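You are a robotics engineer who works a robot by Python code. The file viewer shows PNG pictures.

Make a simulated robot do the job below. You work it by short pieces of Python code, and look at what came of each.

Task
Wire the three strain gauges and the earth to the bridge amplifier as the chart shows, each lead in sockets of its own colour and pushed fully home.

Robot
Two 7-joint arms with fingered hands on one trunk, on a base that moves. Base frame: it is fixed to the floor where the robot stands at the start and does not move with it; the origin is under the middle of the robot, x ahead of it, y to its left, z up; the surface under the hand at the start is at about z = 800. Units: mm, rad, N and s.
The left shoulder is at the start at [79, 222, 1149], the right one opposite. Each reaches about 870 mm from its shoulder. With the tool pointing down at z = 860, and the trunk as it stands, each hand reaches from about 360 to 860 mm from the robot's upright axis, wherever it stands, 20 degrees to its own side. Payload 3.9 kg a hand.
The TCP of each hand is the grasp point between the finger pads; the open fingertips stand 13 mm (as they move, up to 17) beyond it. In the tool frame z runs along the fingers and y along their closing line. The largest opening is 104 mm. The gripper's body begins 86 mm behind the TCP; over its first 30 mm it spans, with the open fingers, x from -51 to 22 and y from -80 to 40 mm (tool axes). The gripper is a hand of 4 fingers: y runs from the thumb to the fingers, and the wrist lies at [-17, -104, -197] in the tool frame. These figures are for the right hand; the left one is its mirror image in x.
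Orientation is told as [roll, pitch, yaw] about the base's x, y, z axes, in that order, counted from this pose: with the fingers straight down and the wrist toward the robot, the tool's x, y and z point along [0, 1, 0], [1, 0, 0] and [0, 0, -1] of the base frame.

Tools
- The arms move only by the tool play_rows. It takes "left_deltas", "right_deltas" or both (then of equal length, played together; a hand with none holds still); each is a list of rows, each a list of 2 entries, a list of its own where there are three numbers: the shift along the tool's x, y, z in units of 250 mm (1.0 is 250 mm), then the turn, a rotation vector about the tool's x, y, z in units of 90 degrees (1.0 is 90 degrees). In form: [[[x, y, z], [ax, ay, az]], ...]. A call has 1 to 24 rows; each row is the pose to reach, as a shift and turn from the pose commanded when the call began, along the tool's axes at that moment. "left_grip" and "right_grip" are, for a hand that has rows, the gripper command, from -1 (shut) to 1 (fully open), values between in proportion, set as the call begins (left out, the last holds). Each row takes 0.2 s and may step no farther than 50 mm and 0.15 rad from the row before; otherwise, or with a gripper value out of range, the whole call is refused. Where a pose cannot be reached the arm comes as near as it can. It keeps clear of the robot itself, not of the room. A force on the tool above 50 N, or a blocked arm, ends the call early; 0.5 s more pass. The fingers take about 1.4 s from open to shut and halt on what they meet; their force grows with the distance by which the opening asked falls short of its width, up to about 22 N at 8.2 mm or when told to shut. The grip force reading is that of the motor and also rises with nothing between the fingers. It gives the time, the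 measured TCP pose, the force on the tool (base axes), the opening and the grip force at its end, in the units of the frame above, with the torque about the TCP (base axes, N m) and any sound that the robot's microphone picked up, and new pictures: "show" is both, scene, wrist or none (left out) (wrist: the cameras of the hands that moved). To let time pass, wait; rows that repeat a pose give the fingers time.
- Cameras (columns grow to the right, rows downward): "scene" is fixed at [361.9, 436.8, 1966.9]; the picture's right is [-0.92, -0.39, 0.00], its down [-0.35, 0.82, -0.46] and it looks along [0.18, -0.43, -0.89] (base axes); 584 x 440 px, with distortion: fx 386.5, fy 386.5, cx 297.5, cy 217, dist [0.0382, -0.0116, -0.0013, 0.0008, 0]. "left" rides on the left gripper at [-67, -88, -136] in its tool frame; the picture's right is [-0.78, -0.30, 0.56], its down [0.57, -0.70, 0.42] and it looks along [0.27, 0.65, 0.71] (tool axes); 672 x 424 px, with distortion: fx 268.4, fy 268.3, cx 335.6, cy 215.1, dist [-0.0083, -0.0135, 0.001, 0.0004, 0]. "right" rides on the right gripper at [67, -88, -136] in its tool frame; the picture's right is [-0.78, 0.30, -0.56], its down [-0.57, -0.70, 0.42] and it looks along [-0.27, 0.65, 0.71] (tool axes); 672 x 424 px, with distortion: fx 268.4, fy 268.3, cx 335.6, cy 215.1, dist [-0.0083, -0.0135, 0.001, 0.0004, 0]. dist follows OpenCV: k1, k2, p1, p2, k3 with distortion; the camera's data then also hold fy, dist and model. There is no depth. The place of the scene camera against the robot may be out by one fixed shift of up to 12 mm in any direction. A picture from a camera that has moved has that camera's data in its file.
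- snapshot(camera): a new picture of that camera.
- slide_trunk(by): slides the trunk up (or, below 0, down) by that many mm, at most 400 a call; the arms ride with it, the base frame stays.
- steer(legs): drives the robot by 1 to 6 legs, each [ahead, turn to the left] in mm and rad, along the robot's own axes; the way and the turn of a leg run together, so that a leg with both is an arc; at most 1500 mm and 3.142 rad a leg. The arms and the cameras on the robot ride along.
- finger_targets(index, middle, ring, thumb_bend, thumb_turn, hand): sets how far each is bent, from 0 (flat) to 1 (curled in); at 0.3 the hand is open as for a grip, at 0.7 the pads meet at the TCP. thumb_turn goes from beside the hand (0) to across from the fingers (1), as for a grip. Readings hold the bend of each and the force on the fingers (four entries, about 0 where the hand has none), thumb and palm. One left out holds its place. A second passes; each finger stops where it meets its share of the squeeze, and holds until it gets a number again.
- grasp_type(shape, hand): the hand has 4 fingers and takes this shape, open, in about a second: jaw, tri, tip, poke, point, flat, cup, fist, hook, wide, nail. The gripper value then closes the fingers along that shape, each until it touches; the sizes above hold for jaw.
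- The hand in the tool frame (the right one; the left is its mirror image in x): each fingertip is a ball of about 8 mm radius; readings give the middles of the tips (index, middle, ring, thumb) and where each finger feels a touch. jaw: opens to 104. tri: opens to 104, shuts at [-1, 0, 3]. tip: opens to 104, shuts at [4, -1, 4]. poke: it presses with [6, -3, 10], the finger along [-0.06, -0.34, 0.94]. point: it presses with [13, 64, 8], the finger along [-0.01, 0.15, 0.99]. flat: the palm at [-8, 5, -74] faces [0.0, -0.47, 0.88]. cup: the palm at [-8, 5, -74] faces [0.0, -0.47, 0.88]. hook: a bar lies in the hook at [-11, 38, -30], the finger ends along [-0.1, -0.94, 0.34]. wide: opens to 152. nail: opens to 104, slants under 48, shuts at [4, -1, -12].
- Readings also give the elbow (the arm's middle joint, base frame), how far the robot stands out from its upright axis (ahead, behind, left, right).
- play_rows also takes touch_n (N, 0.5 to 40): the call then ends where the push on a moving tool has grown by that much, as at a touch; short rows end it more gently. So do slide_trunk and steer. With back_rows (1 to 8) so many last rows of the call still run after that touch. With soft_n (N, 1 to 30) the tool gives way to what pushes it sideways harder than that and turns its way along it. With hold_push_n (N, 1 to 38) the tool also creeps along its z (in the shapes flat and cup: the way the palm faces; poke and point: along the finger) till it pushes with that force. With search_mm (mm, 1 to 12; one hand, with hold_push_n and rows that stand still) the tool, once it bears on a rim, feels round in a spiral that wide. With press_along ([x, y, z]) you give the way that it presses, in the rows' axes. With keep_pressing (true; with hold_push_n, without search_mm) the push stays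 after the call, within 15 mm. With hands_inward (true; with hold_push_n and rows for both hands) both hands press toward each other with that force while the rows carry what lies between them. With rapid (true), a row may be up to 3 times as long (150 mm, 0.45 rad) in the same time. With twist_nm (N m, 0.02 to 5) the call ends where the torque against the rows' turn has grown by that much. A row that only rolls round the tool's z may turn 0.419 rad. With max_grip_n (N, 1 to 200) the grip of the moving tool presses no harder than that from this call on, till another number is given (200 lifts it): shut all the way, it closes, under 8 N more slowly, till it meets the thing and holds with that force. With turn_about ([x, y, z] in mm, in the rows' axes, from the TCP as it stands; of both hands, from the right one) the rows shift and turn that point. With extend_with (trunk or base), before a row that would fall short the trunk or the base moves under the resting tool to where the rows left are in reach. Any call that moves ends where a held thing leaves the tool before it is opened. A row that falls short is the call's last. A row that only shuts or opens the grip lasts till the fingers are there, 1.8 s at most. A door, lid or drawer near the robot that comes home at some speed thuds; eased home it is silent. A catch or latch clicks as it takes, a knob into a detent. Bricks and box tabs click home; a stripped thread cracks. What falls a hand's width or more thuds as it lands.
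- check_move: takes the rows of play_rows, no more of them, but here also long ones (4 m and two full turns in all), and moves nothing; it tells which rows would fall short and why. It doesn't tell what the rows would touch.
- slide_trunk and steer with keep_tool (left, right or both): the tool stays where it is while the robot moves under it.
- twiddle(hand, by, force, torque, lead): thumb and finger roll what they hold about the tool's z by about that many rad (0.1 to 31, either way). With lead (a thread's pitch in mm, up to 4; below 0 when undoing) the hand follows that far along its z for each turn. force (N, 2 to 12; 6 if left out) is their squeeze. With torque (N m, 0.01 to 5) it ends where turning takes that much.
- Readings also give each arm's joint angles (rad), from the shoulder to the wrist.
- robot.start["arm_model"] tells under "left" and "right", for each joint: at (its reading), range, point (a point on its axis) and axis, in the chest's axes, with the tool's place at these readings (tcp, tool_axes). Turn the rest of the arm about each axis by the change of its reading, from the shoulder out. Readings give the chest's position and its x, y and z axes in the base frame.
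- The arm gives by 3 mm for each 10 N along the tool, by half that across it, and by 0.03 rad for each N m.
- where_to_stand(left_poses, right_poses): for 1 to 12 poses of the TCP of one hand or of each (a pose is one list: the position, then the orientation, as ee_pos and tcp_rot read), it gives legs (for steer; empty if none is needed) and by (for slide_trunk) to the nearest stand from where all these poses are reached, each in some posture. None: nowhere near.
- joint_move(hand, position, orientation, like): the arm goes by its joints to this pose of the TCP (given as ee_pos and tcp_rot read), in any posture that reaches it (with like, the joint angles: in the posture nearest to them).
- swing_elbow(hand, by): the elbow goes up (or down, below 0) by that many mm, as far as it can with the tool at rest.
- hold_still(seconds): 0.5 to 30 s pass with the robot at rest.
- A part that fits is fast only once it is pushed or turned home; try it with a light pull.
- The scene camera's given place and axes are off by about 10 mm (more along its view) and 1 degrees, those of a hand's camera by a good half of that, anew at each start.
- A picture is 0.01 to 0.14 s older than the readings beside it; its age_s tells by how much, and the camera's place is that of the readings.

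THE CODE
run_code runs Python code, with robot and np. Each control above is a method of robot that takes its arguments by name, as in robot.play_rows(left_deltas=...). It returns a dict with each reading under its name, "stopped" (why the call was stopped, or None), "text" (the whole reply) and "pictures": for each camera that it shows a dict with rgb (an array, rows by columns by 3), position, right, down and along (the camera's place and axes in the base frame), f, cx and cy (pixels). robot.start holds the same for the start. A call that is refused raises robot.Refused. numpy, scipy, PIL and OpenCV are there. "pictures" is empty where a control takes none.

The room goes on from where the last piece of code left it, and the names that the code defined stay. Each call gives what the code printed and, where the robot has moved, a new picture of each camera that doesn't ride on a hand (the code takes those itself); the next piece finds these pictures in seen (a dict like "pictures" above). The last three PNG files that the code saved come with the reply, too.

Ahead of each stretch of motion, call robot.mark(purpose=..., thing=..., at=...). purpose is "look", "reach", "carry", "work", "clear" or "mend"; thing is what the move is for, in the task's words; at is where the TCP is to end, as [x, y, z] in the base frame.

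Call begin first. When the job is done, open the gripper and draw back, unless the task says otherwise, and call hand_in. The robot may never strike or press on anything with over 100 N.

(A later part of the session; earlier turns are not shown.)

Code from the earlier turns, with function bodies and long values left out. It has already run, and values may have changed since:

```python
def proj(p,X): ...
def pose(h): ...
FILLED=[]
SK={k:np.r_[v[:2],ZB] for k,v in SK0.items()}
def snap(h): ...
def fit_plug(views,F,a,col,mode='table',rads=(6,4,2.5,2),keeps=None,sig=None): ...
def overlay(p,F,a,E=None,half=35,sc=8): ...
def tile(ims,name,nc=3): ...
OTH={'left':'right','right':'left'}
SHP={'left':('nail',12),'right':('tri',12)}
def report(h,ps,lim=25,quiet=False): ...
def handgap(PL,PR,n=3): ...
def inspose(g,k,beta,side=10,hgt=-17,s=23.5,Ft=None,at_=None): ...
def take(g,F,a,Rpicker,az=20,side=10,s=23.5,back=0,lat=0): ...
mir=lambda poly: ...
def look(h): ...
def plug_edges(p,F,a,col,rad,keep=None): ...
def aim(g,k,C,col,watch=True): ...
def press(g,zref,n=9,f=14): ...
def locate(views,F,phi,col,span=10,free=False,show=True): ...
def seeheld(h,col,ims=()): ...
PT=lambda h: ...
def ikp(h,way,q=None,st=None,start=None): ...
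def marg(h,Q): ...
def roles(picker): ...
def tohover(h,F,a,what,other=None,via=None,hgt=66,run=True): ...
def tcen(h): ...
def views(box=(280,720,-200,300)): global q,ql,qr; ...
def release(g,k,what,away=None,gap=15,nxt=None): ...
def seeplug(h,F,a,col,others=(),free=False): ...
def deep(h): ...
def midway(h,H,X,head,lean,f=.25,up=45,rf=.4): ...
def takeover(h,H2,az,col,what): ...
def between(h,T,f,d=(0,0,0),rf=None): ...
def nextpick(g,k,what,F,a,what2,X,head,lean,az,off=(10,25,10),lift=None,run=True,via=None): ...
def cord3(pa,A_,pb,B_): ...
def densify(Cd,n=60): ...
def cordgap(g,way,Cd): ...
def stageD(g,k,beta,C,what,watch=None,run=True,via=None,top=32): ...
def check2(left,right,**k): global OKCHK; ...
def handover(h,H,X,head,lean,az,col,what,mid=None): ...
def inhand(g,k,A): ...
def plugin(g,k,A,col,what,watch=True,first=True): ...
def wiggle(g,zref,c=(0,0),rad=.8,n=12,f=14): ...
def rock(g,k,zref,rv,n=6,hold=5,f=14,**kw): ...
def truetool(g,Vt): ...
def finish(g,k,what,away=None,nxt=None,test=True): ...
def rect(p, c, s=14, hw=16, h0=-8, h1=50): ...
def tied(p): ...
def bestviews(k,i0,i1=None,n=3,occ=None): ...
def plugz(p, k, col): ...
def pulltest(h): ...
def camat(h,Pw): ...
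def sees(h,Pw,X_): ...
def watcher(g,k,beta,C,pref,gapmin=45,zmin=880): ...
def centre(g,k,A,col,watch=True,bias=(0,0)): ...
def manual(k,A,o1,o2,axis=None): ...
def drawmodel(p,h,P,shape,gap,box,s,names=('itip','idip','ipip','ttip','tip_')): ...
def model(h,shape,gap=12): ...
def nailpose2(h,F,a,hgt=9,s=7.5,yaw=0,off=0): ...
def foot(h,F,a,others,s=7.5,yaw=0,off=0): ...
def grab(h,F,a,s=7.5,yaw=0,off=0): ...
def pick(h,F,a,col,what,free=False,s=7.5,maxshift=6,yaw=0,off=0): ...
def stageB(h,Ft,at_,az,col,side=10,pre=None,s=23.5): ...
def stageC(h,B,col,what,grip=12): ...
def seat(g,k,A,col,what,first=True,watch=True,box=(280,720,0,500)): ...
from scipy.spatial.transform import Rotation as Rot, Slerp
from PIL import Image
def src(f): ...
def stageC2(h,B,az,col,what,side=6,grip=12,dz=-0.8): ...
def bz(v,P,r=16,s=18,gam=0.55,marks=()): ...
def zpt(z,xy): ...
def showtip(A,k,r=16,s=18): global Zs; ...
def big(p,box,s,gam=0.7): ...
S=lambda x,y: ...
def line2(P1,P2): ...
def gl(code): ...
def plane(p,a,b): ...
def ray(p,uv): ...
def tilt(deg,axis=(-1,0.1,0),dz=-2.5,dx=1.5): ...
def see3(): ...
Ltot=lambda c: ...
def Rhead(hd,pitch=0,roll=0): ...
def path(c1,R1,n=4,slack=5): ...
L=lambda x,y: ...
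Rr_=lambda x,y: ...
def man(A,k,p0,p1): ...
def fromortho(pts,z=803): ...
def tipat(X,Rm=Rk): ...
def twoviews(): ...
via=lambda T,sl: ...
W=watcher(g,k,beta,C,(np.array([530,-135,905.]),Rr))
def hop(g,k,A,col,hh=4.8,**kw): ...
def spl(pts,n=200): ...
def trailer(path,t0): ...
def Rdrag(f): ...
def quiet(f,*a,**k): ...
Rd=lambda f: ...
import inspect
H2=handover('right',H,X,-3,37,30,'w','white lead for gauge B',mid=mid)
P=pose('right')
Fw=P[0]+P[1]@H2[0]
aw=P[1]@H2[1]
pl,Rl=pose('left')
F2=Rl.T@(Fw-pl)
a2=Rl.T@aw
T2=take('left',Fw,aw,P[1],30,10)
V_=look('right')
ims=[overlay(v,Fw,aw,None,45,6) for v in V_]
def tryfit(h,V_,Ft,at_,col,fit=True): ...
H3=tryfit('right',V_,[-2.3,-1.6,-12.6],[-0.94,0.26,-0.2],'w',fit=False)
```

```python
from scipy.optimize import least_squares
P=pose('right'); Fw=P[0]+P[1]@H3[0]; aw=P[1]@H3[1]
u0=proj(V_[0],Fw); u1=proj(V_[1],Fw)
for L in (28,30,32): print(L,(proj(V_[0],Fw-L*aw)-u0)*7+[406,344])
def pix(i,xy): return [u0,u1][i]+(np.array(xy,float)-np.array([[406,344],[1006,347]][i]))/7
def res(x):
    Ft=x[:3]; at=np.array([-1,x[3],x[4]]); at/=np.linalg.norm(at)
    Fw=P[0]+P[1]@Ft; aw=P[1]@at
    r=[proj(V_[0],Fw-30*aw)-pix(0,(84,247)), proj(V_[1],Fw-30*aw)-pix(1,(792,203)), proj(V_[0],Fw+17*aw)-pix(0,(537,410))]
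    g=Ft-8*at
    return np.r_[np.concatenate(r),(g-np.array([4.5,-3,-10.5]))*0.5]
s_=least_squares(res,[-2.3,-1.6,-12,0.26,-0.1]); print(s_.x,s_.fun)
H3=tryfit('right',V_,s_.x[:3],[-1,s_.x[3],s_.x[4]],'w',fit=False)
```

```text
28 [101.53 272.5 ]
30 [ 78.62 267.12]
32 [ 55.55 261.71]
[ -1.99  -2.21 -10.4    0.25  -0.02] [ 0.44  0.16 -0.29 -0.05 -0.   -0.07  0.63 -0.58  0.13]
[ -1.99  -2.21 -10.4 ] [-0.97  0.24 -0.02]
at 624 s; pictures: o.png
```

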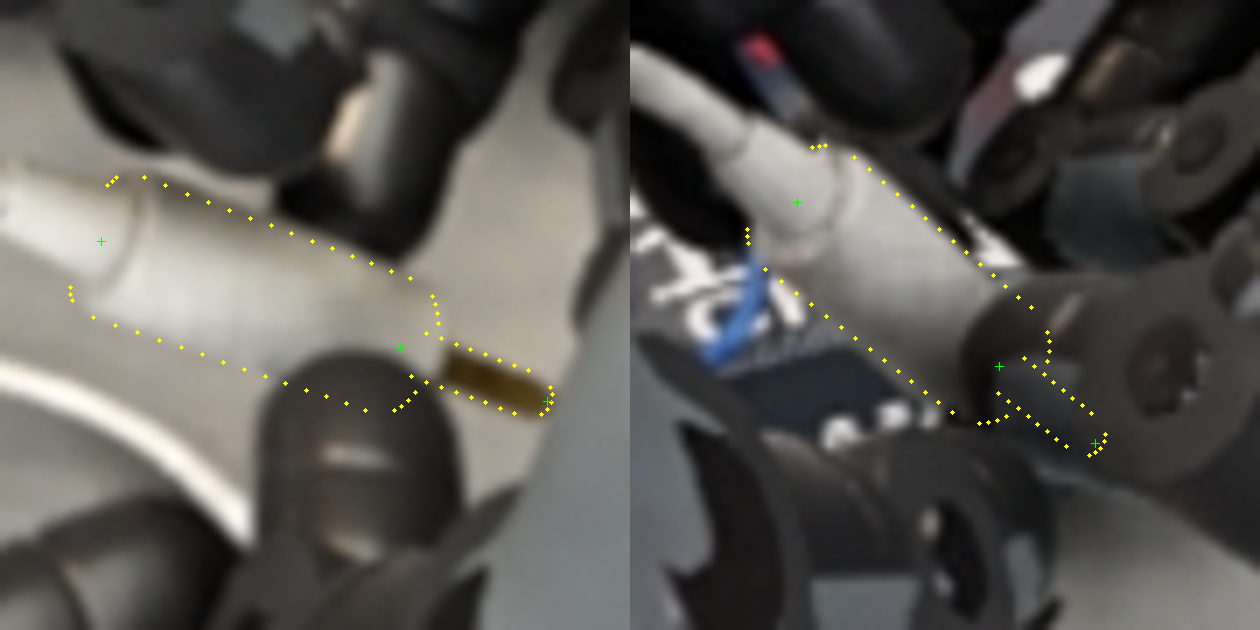

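```python
def mkB(h,Ht):
    g=OTH[h]; P=pose(h); Fw=P[0]+P[1]@Ht[0]; aw=P[1]@Ht[1]
    pl,Rl=pose(g); return (Ht[0],Ht[1],Rl.T@(Fw-pl),Rl.T@aw,np.zeros(3)),Fw,aw
B,Fw,aw=mkB('right',H3); print(B)
pl,Rl=pose('left')
T2=take('left',Fw,aw,pose('right')[1],30,10); print((T2[0]-pl)@Rl, np.rad2deg(Rot.from_matrix(Rl.T@T2[1]).as_rotvec()))
C=stageC2('right',B,30,'w','white lead for gauge B',side=10)
print(C)
```

```text
(array([ -1.99,  -2.21, -10.4 ]), array([-0.97,  0.24, -0.02]), array([ 1.28, -1.96, 23.34]), array([ 0.02, -0.25,  0.97]), array([0., 0., 0.]))
[-1.23  3.03 -3.44] [4.77 0.94 0.97]
left bend [0.66, 0.7, 1.0, 0.7, 1.0] ff [7.0, 6.1, 0.0, 0.1, 12.1, 0.0] tips [-8.6, 12.0, 4.2] [0.0, -8.1, 2.8] touch [[-4.0, 8.1, 4.0], [5.2, 5.8, 4.8], None, [0.3, -1.8, 4.1]] gap 0.6 F [0.34, 0.22, -0.04]
right bend [0.75, 1.0, 1.0, 0.5, 1.0] ff [4.8, 0.1, 0.0, 0.0, 4.5, 0.0] tips [7.8, 8.8, -12.4] [-0.1, -14.0, -13.7] touch [[6.4, 4.2, -10.5], None, None, [2.0, -8.4, -12.0]] gap 7.5 F [-0.04, -0.06, 0.15]
left bend [0.66, 0.7, 1.0, 0.7, 1.0] ff [7.4, 6.4, 0.1, 0.0, 12.1, 0.0] tips [-8.6, 12.0, 4.2] [0.0, -8.1, 2.8] touch [[-4.3, 7.8, 4.3], [5.2, 6.0, 4.0], None, [-0.1, -2.6, 4.1]] gap 0.4 F [0.34, 0.22, -0.04]
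held F [ 3.5  -1.4  31.56] a [ 0.06 -0.12  0.99] tip [ 4.6  -3.49 48.4 ] theta 86.3 side -7.1 grip s 27.7
(array([ 3.5 , -1.4 , 31.56]), array([ 0.06, -0.12,  0.99]))
at 629 s; pictures: scene, o.png
```

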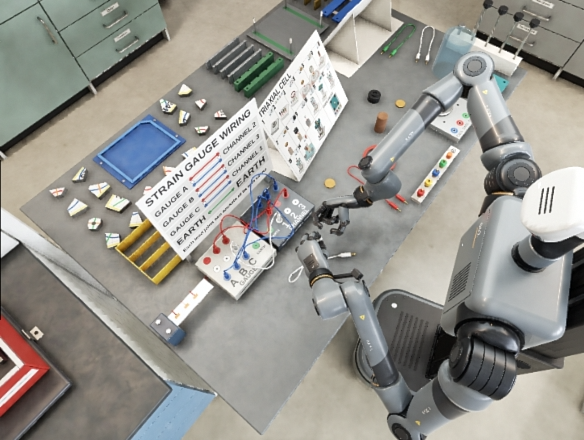

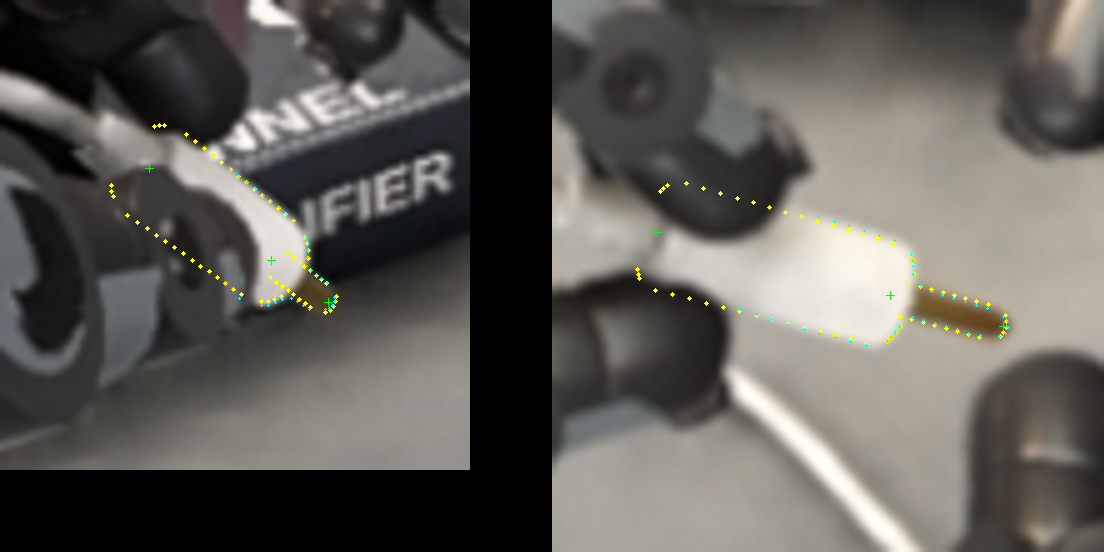

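```python
q=snap('scene'); ql=snap('left'); qr=snap('right')
tile([big(q,(185,160,325,305),6),big(qr,(150,0,470,300),3)],'p.png')
Image.fromarray(big(ql,(0,0,672,424),2)).save('o.png')
print(src(stageD)); print(src(watcher)); print(src(cordgap)); print(src(cord3))
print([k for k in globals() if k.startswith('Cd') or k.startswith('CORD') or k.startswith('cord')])
```

```text
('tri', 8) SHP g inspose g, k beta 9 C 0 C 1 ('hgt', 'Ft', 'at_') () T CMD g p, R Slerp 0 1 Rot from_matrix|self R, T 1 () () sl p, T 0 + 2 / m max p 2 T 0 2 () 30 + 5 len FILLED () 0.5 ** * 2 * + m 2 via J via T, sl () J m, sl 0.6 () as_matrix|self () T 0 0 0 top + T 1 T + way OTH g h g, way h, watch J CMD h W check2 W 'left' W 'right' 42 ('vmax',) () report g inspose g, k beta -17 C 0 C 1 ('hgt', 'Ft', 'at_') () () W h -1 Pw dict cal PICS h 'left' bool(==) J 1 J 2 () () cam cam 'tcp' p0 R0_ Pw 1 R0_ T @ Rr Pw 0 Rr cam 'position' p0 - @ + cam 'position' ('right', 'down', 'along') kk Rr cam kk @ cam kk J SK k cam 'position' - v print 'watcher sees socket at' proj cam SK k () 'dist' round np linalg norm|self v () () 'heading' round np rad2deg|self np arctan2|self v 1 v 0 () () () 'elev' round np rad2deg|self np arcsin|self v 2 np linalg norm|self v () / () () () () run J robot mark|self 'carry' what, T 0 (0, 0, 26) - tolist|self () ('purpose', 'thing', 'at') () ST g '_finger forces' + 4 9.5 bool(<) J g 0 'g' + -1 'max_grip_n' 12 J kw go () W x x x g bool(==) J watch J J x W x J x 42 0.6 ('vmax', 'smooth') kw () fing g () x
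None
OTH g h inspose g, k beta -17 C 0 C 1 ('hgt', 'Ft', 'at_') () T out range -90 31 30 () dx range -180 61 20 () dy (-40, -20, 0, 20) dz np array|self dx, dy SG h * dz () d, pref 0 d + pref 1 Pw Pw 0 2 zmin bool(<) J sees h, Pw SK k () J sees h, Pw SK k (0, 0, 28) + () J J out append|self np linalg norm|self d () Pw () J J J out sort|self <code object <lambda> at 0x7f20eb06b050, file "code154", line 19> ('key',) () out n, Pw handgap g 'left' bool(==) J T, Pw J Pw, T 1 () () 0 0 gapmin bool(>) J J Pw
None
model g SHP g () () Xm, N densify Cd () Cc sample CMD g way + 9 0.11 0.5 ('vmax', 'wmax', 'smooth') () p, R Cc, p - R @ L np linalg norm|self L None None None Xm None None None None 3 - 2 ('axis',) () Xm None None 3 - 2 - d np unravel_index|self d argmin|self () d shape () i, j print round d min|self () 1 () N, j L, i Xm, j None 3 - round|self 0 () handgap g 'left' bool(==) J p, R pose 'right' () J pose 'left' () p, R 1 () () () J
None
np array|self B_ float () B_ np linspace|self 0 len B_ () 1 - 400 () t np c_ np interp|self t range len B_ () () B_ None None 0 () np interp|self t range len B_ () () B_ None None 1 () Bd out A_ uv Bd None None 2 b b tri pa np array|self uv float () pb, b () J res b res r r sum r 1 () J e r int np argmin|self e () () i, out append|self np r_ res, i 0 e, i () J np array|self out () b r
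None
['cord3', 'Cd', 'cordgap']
at 629 s; pictures: p.png, o.png
```

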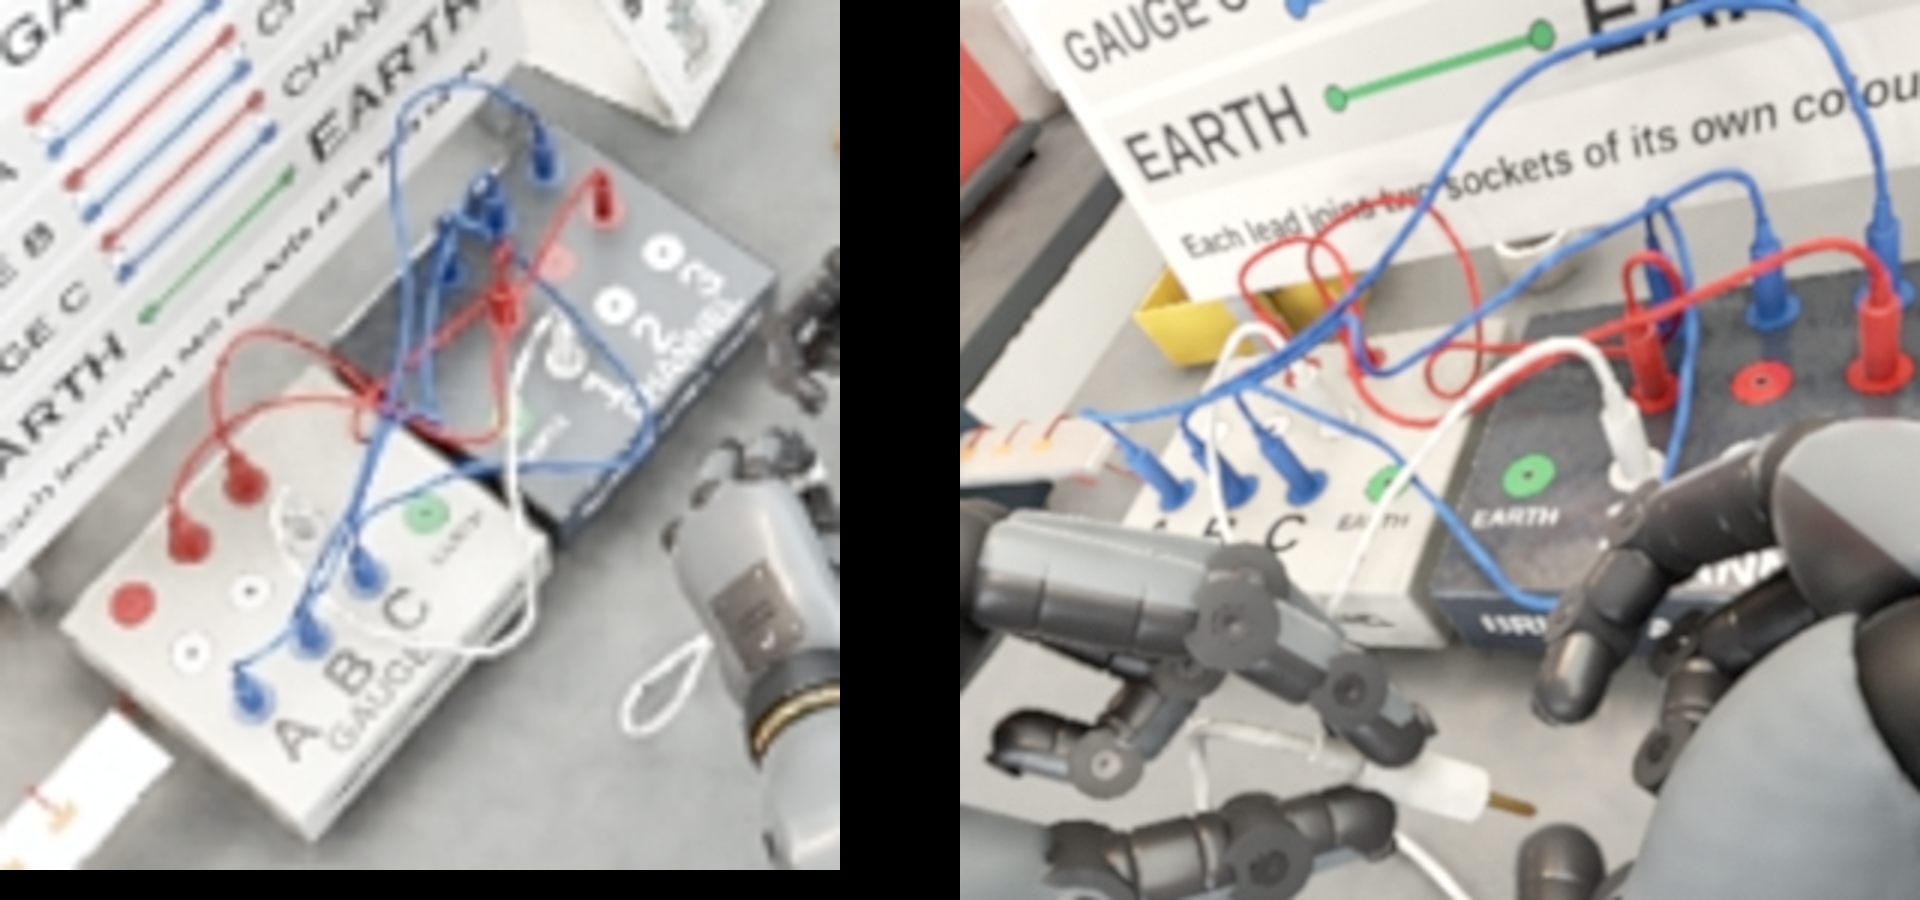

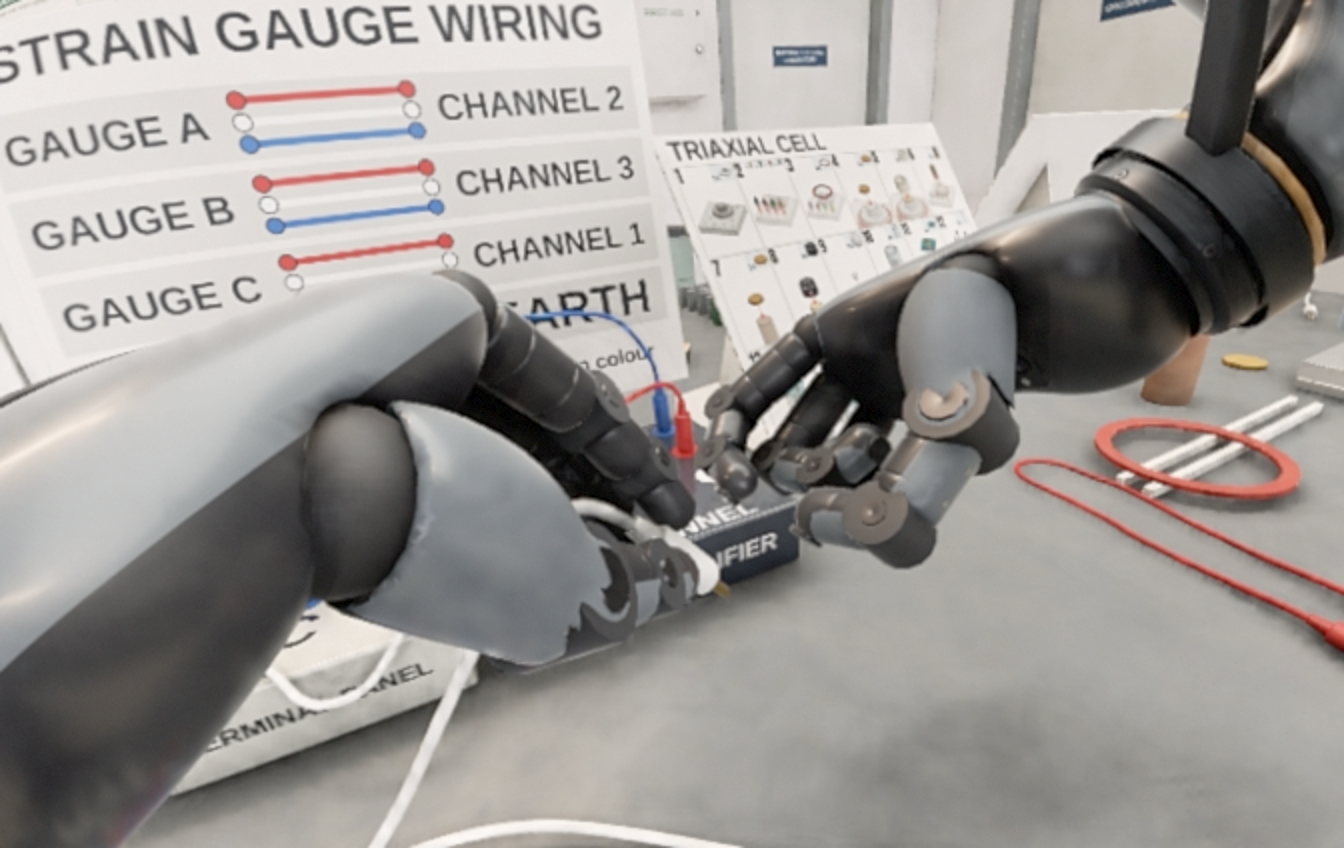

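```python
qs=tied(q); qrt=tied(qr)
def fr(pts): return [((x-960)/3+150-0.33,y/3-0.33) for x,y in pts]
def fs(pts): return [(x/6+185-0.42,y/6+160-0.42) for x,y in pts]
cB2=cord3(qrt,fr([(1082,413),(1120,416),(1150,413),(1200,398),(1260,375),(1320,335)]),qs,fs([(238,668),(270,645),(295,620),(330,570),(352,520),(385,425),(420,410)]))
cB1=cord3(qrt,fr([(1185,415),(1230,385),(1280,358),(1330,320),(1400,245),(1470,120),(1540,65),(1700,5),(1790,20),(1860,120)]),qs,fs([(303,605),(325,560),(350,520),(380,430),(400,350),(400,250),(395,140),(420,95),(470,82),(530,120)]))
cW1=cord3(qrt,fr([(1290,350),(1270,330),(1235,335),(1212,400),(1215,490),(1235,545)]),qs,fs([(300,515),(285,490),(273,510),(285,565),(320,605),(380,640),(480,655)]))
for c in (cB2,cB1,cW1): print(c.round(0))
```

```text
[[698. 187. 906.   0.]
 [688. 163. 905.   0.]
 [685. 147. 903.   0.]
 [683. 120. 904.   0.]
 [686.  91. 903.   0.]
 [689.  60. 909.   0.]]
[[ 689.  137.  894.    0.]
 [ 686.  106.  903.    0.]
 [ 687.   80.  906.    0.]
 [ 690.   53.  913.    0.]
 [ 696.   15.  928.    0.]
 [ 711.  -22.  952.    0.]
 [ 725.  -49.  955.    0.]
 [ 744. -104.  946.    0.]
 [ 707. -127.  947.    0.]
 [ 759. -159.  880.    0.]]
[[729.  97. 884.   0.]
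 [724.  97. 899.   0.]
 [712. 106. 909.   0.]
 [704. 131. 888.   0.]
 [669. 138. 867.   0.]
 [648. 133. 851.   0.]]
at 629 s; pictures: none, as the robot has not moved
```

```python
def cgap(g,T,Cs):
    Xm,N=model(g,*SHP[g]); p,R=T; out=[]
    for Cd_ in Cs:
        Cc=densify(np.array(Cd_)[:,:3]); L=(Cc-p)@R
        d=np.linalg.norm(L[:,None]-Xm[None,:,:3],axis=2)-Xm[:,3]-2
        i,j=np.unravel_index(d.argmin(),d.shape); out.append((round(float(d.min()),1),N[j]))
    return out
SHP['left']=('tri',8)
for beta in (20,10,0,-10,-20,-30,-40,-50,-60):
    T=inspose('left','Bw',beta,hgt=-17,Ft=C[0],at_=C[1])
    print(beta,T[0].round(0),cgap('left',T,[cB2,cB1,cW1]),end=' '); report('left',[T])
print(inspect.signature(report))
```

```text
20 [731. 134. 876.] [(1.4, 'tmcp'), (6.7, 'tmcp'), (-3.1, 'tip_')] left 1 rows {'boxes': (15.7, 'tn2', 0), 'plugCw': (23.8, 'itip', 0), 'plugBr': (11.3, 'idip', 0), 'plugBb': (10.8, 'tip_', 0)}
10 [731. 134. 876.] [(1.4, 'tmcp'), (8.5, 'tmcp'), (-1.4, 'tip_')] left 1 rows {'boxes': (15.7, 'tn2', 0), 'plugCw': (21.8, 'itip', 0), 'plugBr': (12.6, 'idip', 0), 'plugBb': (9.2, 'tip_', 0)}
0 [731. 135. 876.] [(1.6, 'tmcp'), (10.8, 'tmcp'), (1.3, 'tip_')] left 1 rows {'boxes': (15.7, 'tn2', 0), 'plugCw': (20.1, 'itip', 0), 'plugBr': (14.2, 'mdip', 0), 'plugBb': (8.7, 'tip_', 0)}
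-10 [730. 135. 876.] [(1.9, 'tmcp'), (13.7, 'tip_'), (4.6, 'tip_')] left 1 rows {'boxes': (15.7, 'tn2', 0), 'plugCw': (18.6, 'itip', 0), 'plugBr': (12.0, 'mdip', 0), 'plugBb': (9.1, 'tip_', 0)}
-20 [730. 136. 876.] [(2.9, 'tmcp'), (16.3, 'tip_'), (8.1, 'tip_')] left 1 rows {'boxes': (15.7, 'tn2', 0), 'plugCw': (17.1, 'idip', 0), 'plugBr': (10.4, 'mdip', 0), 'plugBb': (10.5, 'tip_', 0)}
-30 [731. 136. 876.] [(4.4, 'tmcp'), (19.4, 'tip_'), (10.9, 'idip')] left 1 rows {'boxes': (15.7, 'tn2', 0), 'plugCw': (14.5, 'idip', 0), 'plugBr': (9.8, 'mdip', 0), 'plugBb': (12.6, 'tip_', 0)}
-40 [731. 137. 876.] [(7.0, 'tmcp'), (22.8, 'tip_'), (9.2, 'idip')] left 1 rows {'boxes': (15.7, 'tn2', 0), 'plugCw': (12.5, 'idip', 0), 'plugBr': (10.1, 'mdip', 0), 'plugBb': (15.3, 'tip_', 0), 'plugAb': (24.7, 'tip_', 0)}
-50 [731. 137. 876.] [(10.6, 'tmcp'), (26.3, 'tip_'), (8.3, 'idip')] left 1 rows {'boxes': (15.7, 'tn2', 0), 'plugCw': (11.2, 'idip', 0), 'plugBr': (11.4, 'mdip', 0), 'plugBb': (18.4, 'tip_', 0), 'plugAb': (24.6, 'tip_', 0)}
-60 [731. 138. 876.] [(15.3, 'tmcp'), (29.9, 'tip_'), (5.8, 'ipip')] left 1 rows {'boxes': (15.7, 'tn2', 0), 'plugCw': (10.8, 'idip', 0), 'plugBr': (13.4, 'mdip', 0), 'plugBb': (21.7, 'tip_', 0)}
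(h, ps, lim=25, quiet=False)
at 629 s; pictures: none, as the robot has not moved
```

```python
cCb=cord3(qrt,fr([(1240,400),(1265,392),(1330,420),(1400,465),(1460,530),(1520,595)]),qs,fs([(358,545),(357,520),(400,497),(480,470),(600,465),(645,450)]))
cW1b=cord3(qrt,fr([(1340,600),(1380,510),(1450,420),(1520,360),(1580,345)]),qs,fs([(490,652),(530,620),(530,575),(512,500),(512,400),(530,340),(555,310)]))
print(cCb.round(0),cW1b.round(0))
CORDS=[cB2,cB1,cW1,cCb,cW1b]
def los(o,X,extra=()):
    # smallest gap of the sight line to cords / plugs / extra spheres, scaled to the target's distance
    X=np.array(X,float); d=X-o; L=np.linalg.norm(d); d/=L; best=99
    pts=[np.c_[densify(np.array(c)[:,:3]),np.full(len(densify(np.array(c)[:,:3])),1.6)] for c in CORDS]
    for k in FILLED:
        pts.append(np.array([[*SK[k][:2],z,6.5 if z<875 else 4] for z in range(846,892,4)]))
    pts+=list(extra); A=np.vstack(pts); t=(A[:,:3]-o)@d; m=(t>10)&(t<L-4)
    r=np.linalg.norm(A[m,:3]-o-t[m,None]*d,axis=1)-A[m,3]
    return float((r*L/t[m]).min())
def camof(h,T): return T[0]+T[1]@np.array([-67 if h=='left' else 67,-88,-136.])
def body(h,T):
    Xm,N=model(h,*SHP[h]); return np.c_[Xm[:,:3]@T[1].T+T[0],Xm[:,3]]
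k='Bw'
for beta in range(20,-70,-10):
    T=inspose('left',k,beta,hgt=9,Ft=C[0],at_=C[1]); o=camof('left',T)
    print(beta,o.round(0),round(los(o,SK[k]),1),round(los(o,SK[k]+[0,0,9]),1))
```

```text
[[613.  58. 941.   0.]
 [676.  89. 901.   0.]
 [675.  71. 880.   0.]
 [707.  71. 820.   0.]
 [614.  18. 859.   0.]
 [576.  -6. 861.   0.]] [[603.  74. 850.   0.]
 [624.  47. 871.   0.]
 [640.  10. 890.   0.]
 [644. -21. 902.   0.]
 [640. -43. 903.   0.]]
20 [ 631.   68. 1030.] 3.5 -1.0
10 [ 621.   87. 1030.] 1.7 -0.9
0 [ 614.  107. 1030.] -0.5 1.6
-10 [ 611.  128. 1030.] 2.2 4.5
-20 [ 612.  150. 1030.] 8.1 9.4
-30 [ 616.  171. 1030.] 8.2 12.9
-40 [ 624.  191. 1030.] 11.4 15.0
-50 [ 635.  209. 1030.] 15.2 19.6
-60 [ 649.  225. 1030.] 18.2 22.4
at 629 s; pictures: none, as the robot has not moved
```

```python
def findwatch(g,k,beta,C,near,heads,pitches=(0,-15,-30),xs=range(440,640,25),ys=range(-160,120,25),zs=(880,905,930,960),top=8,minsep=35,wd=1.0):
    h=OTH[g]; T=inspose(g,k,beta,hgt=5,Ft=C[0],at_=C[1]); Tb=body(g,T); og=camof(g,T)
    vg=SK[k]-og; hg=np.rad2deg(np.arctan2(vg[1],vg[0])); out=[]
    Tl=inspose(g,k,beta,hgt=-17,Ft=C[0],at_=C[1])
    allc=np.vstack([densify(np.array(c)[:,:3]) for c in CORDS])
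    for hd in heads:
      for pt in pitches:
        R=Rhead(hd,pt,0)
        for x in xs:
          for y in ys:
            for z in zs:
                Pw=(np.array([x,y,z],float),R); o=camof(h,Pw); v=SK[k]-o; dist=np.linalg.norm(v)
                if dist>330: continue
                hh=np.rad2deg(np.arctan2(v[1],v[0]))
                if abs(hh-hg)<minsep: continue
                if not (sees(h,Pw,SK[k]) and sees(h,Pw,SK[k]+[0,0,20])): continue
                out.append([dist*wd+0.35*np.linalg.norm(Pw[0]-near)-0.8*min(abs(hh-hg),70),hd,pt,Pw,o,dist,hh-hg])
    out.sort(key=lambda r:r[0]); res=[]
    for r in out:
        Pw,o=r[3],r[4]
        l=min(los(o,SK[k],[Tb]),los(o,SK[k]+[0,0,7],[Tb]))
        if l<5: continue
        Bw_=body(h,Pw)
        if (np.linalg.norm(Bw_[:,None,:3]-allc[None],axis=2)-Bw_[:,3:4]).min()<15: continue
        if (Bw_[:,2]-Bw_[:,3]).min()<860 and Pw[0][0]>520: continue
        gp=handgap(*((Tl,Pw) if g=='left' else (Pw,Tl)),1)[0][0]
        if gp<45: continue
        res.append(Pw); print(Pw[0],r[1],r[2],'dist',round(r[5]),'sep',round(r[6]),'los',round(l,1),'gap',round(gp))
        if len(res)>=top: break
    return res
SHP['right']=('nail',24)
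import time; t0=time.time()
Ws=findwatch('left','Bw',-25,C,np.array([470,-10,880]),heads=(-10,10,30,50))
print(time.time()-t0)
```

```text
0.05281472206115723
at 629 s; pictures: none, as the robot has not moved
```

```python
print(src(sees))
print(W)
for hd in (-10,10,30,50,70):
  for pt in (0,-20,20):
    Pw=(np.array([540,-40,920.]),Rhead(hd,pt,0)); o=camof('right',Pw); v=SK['Bw']-o
    print(hd,pt,o.round(0),round(np.linalg.norm(v)),round(np.rad2deg(np.arctan2(v[1],v[0]))),sees('right',Pw,SK['Bw']))
T=inspose('left','Bw',-25,hgt=5,Ft=C[0],at_=C[1]); og=camof('left',T); vg=SK['Bw']-og; print(np.rad2deg(np.arctan2(vg[1],vg[0])),T)
```

```text
proj camat h, Pw () X_ () uv, h 'right' bool(==) J uv 0 J 672 uv 0 - u np interp|self uv 1 (110, 135, 160, 220, 270, 330, 380) (700, 400, 352, 328, 315, 315, 700) () edge 40 uv 0 < J 630 < J J 45 uv 1 < J 380 < J J u, edge <
None
(array([ 530., -135.,  905.]), array([[ 0.29,  0.95,  0.05],
       [ 0.54, -0.2 ,  0.82],
       [ 0.79, -0.22, -0.58]]))
-10 0 [ 465.   41. 1056.] 355 19 True
-10 -20 [ 424.   48. 1018.] 365 16 True
-10 20 [ 516.   32. 1078.] 336 25 False
10 0 [ 442.   11. 1056.] 382 23 True
10 -20 [ 401.    4. 1018.] 397 22 True
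10 20 [ 493.   20. 1078.] 355 26 False
30 0 [ 430.  -26. 1056.] 404 28 True
30 -20 [ 395.  -47. 1018.] 422 28 True
30 20 [ 475.   -0. 1078.] 374 28 True
50 0 [ 432.  -64. 1056.] 419 34 False
50 -20 [ 406.  -96. 1018.] 437 35 False
50 20 [ 465.  -25. 1078.] 390 31 True
70 0 [ 447. -100. 1056.] 427 39 False
70 -20 [ 433. -139. 1018.] 442 42 False
70 20 [ 465.  -51. 1078.] 402 35 False
-11.744032824584878 (array([730.52, 135.96, 897.67]), array([[ 0.66,  0.75,  0.05],
       [ 0.75, -0.65, -0.13],
       [-0.06,  0.12, -0.99]]))
at 629 s; pictures: none, as the robot has not moved
```

```python
def findwatch(g,k,beta,C,near,Rs,xs=range(440,660,25),ys=range(-160,120,25),zs=(880,905,930,960),top=8,minsep=35,wn=0.35,dmax=420,lmin=5):
    h=OTH[g]; T=inspose(g,k,beta,hgt=5,Ft=C[0],at_=C[1]); Tb=body(g,T); og=camof(g,T)
    vg=SK[k]-og; hg=np.rad2deg(np.arctan2(vg[1],vg[0])); out=[]
    Tl=inspose(g,k,beta,hgt=-17,Ft=C[0],at_=C[1])
    allc=np.vstack([densify(np.array(c)[:,:3]) for c in CORDS])
    for nm in Rs:
        R=Rhead(*nm)
        for x in xs:
          for y in ys:
            for z in zs:
                Pw=(np.array([x,y,z],float),R); o=camof(h,Pw); v=SK[k]-o; dist=np.linalg.norm(v)
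                if dist>dmax: continue
                hh=np.rad2deg(np.arctan2(v[1],v[0]))
                if abs(hh-hg)<minsep: continue
                if not (sees(h,Pw,SK[k]) and sees(h,Pw,SK[k]+[0,0,20])): continue
                out.append([dist+wn*np.linalg.norm(Pw[0]-near)-1.0*min(abs(hh-hg),70),nm,0,Pw,o,dist,hh-hg])
    out.sort(key=lambda r:r[0]); res=[]
    for r in out:
        Pw,o=r[3],r[4]
        l=min(los(o,SK[k],[Tb]),los(o,SK[k]+[0,0,7],[Tb]))
        if l<lmin: continue
        Bw_=body(h,Pw)
        if (np.linalg.norm(Bw_[:,None,:3]-allc[None],axis=2)-Bw_[:,3:4]).min()<15: continue
        if (Bw_[:,2]-Bw_[:,3]).min()<860 and Pw[0][0]>520: continue
        gp=handgap(*((Tl,Pw) if g=='left' else (Pw,Tl)),1)[0][0]
        if gp<45: continue
        res.append(Pw); print(Pw[0],r[1],'dist',round(r[5]),'sep',round(r[6]),'los',round(l,1),'gap',round(gp))
        if len(res)>=top: break
    return res
print(pose('right'), Rhead(-3,0,50))
Ws=findwatch('left','Bw',-25,C,np.array([470,-10,880]),[(hd,pt,rl) for hd in (-15,0,15,30) for pt in (0,-20) for rl in (0,25,50)],top=12)
```

```text
(array([478.7, -31.7, 916.7]), array([[ 0.33,  0.94,  0.04],
       [ 0.55, -0.23,  0.8 ],
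       [ 0.77, -0.24, -0.59]])) [[ 0.03  1.    0.04]
 [ 0.64 -0.05  0.76]
 [ 0.77  0.   -0.64]]
[640. -85. 880.] (0, 0, 25) dist 339 sep 62 los 6.5 gap 191
[ 640. -110.  880.] (-15, 0, 25) dist 339 sep 63 los 5.9 gap 205
[640. -85. 960.] (-15, 0, 0) dist 327 sep 51 los 7.7 gap 140
[640. -60. 880.] (-15, 0, 50) dist 349 sep 62 los 8.7 gap 184
[640. -85. 880.] (15, 0, 25) dist 353 sep 65 los 7.8 gap 182
[640. -60. 880.] (0, 0, 50) dist 359 sep 66 los 8.7 gap 175
[ 615. -110.  880.] (-15, 0, 25) dist 353 sep 59 los 5.8 gap 212
[565. -35. 880.] (30, 0, 50) dist 384 sep 63 los 8.4 gap 176
[ 640. -110.  880.] (0, 0, 25) dist 356 sep 65 los 8.4 gap 214
[615. -85. 880.] (15, 0, 25) dist 367 sep 61 los 8.5 gap 191
[640. -10. 930.] (30, -20, 50) dist 364 sep 63 los 5.9 gap 126
[640. -10. 960.] (-15, 0, 25) dist 343 sep 46 los 5.4 gap 133
at 629 s; pictures: none, as the robot has not moved
```

```python
Ws=findwatch('left','Bw',-25,C,np.array([470,-10,890]),[(hd,pt,rl) for hd in (-15,0,15,30) for pt in (0,-20) for rl in (0,25,50)],xs=range(460,570,20),ys=range(-120,100,20),top=10,wn=0.6)
```

```text
[500.   0. 880.] (30, 0, 50) dist 403 sep 52 los 5.4 gap 160
[560. -20. 905.] (30, 0, 50) dist 389 sep 61 los 7.5 gap 154
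[560. -40. 880.] (30, 0, 50) dist 391 sep 63 los 7.8 gap 183
[560.   0. 880.] (30, -20, 50) dist 383 sep 52 los 5.8 gap 157
[520. -20. 880.] (15, 0, 50) dist 408 sep 52 los 5.6 gap 181
[560. -40. 905.] (30, 0, 50) dist 403 sep 63 los 10.1 gap 173
[540. -40. 905.] (30, 0, 50) dist 414 sep 60 los 5.2 gap 175
[540. -20. 880.] (30, -20, 50) dist 409 sep 52 los 6.1 gap 178
[540. -40. 880.] (0, 0, 50) dist 407 sep 52 los 5.6 gap 203
[560. -60. 880.] (30, 0, 50) dist 405 sep 65 los 9.7 gap 198
at 629 s; pictures: none, as the robot has not moved
```

```python
T=inspose('left','Bw',-25,hgt=5,Ft=C[0],at_=C[1]); Tb=body('left',T)
for pos,nm in [((540,-40,880),(0,0,50)),((535,-35,890),(5,0,50)),((545,-35,895),(10,0,50)),((540,-50,895),(5,0,50)),((550,-45,895),(10,0,45))]:
    Pw=(np.array(pos,float),Rhead(*nm)); o=camof('right',Pw); print(pos,nm,round(los(o,SK['Bw'],[Tb]),1),round(los(o,SK['Bw']+[0,0,7],[Tb]),1),sees('right',Pw,SK['Bw']),round(np.linalg.norm(o-SK['Bw'])))
W=(np.array([545,-38,895.]),Rhead(10,0,50))
viaB=lambda T,sl:[(np.array([590,100,985.]),sl(0.65).as_matrix()),(T[0]+[-10,0,72],T[1]),(T[0]+[0,0,32],T[1])]
stageD('left','Bw',-25,C,'white lead for gauge B',watch=[W],run=False,via=viaB)
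```

```text
(540, -40, 880) (0, 0, 50) 5.7 5.6 True 407
(535, -35, 890) (5, 0, 50) 6.0 3.8 True 412
(545, -35, 895) (10, 0, 50) 1.5 -1.2 True 408
(540, -50, 895) (5, 0, 50) 2.9 0.4 True 420
(550, -45, 895) (10, 0, 45) 0.9 -0.7 True 407
left 10 rows {'plugCw': (23.7, 'itip', 9), 'plugBr': (23.8, 'mtip', 9), 'plugBb': (19.3, 'tn1', 9)}
right 10 rows {}
hands (38.4, 'itip', 'itip') 0
['every row is in reach']
left 1 rows {'boxes': (15.7, 'tn2', 0), 'plugCw': (15.8, 'idip', 0), 'plugBr': (10.0, 'mdip', 0), 'plugBb': (11.5, 'tip_', 0)}
watcher sees socket at [304.08 153.84] dist 410 heading 43 elev 27
at 629 s; pictures: scene
```

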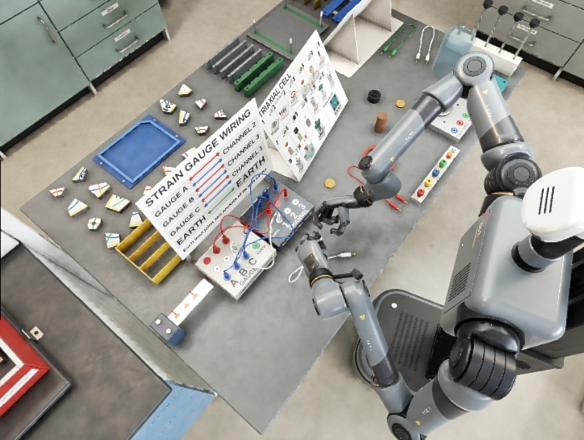

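```python
W=(np.array([537,-37,884.]),Rhead(2,0,50))
stageD('left','Bw',-25,C,'white lead for gauge B',watch=[W],via=viaB)
A=aim('left','Bw',C,'w')
showtip(A,'Bw',r=24,s=12)
```

```text
left 10 rows {'plugCw': (23.7, 'itip', 9), 'plugBr': (23.8, 'mtip', 9), 'plugBb': (19.3, 'tn1', 9)}
right 10 rows {}
hands (38.8, 'itip', 'itip') 0
['every row is in reach']
left 1 rows {'boxes': (15.7, 'tn2', 0), 'plugCw': (15.8, 'idip', 0), 'plugBr': (10.0, 'mdip', 0), 'plugBb': (11.5, 'tip_', 0)}
watcher sees socket at [281.83 153.53] dist 410 heading 39 elev 26
left t 631.1 stop: None p [729.6, 135.7, 900.7] F [-0.1, 0.4, -0.2] T [0.01, -0.02, 0.0] gap 0.2 grip 12.1 ff [7.7, 7.2, 0.0, 0.1, 11.9, 0.1] q [0.869, 0.571, -0.471, 1.3, 1.094, -1.126, -0.215]
   err [-0.92 -0.26 -0.97] [-0.08  0.1  -0.18]
right t 631.1 stop: None p [536.0, -37.9, 883.8] F [0.8, 0.4, -0.2] T [0.0, 0.02, 0.03] gap 23.6 grip 0.0 ff [0.1, 0.1, 0.0, 0.0, 0.0, 0.0] q [1.466, 1.251, -1.749, 1.957, -2.594, 0.141, -0.932]
   err [-1.  -0.9 -0.2] [-0.04  0.06 -0.05]
left bend [0.66, 0.7, 1.0, 0.7, 1.0] ff [7.7, 7.2, 0.0, 0.1, 11.9, 0.1] tips [-8.6, 12.0, 4.2] [0.0, -8.1, 2.8] touch [[-4.2, 9.4, 3.8], [6.3, 6.4, 3.9], None, [-0.1, -1.1, 4.3]] gap 0.2 F [0.34, 0.22, -0.04]
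sockets used [5, 0]
held F [ 2.62 -0.98 32.34] a [ 0.06 -0.14  0.99] tip [ 3.68 -3.31 49.15] theta 86.4 side -7.9 grip s 23.8
tip - socket [-1.43 -1.24  7.87] axis [-0.01  0.01 -1.  ]
at 631 s; pictures: scene, o.png, p.png
```

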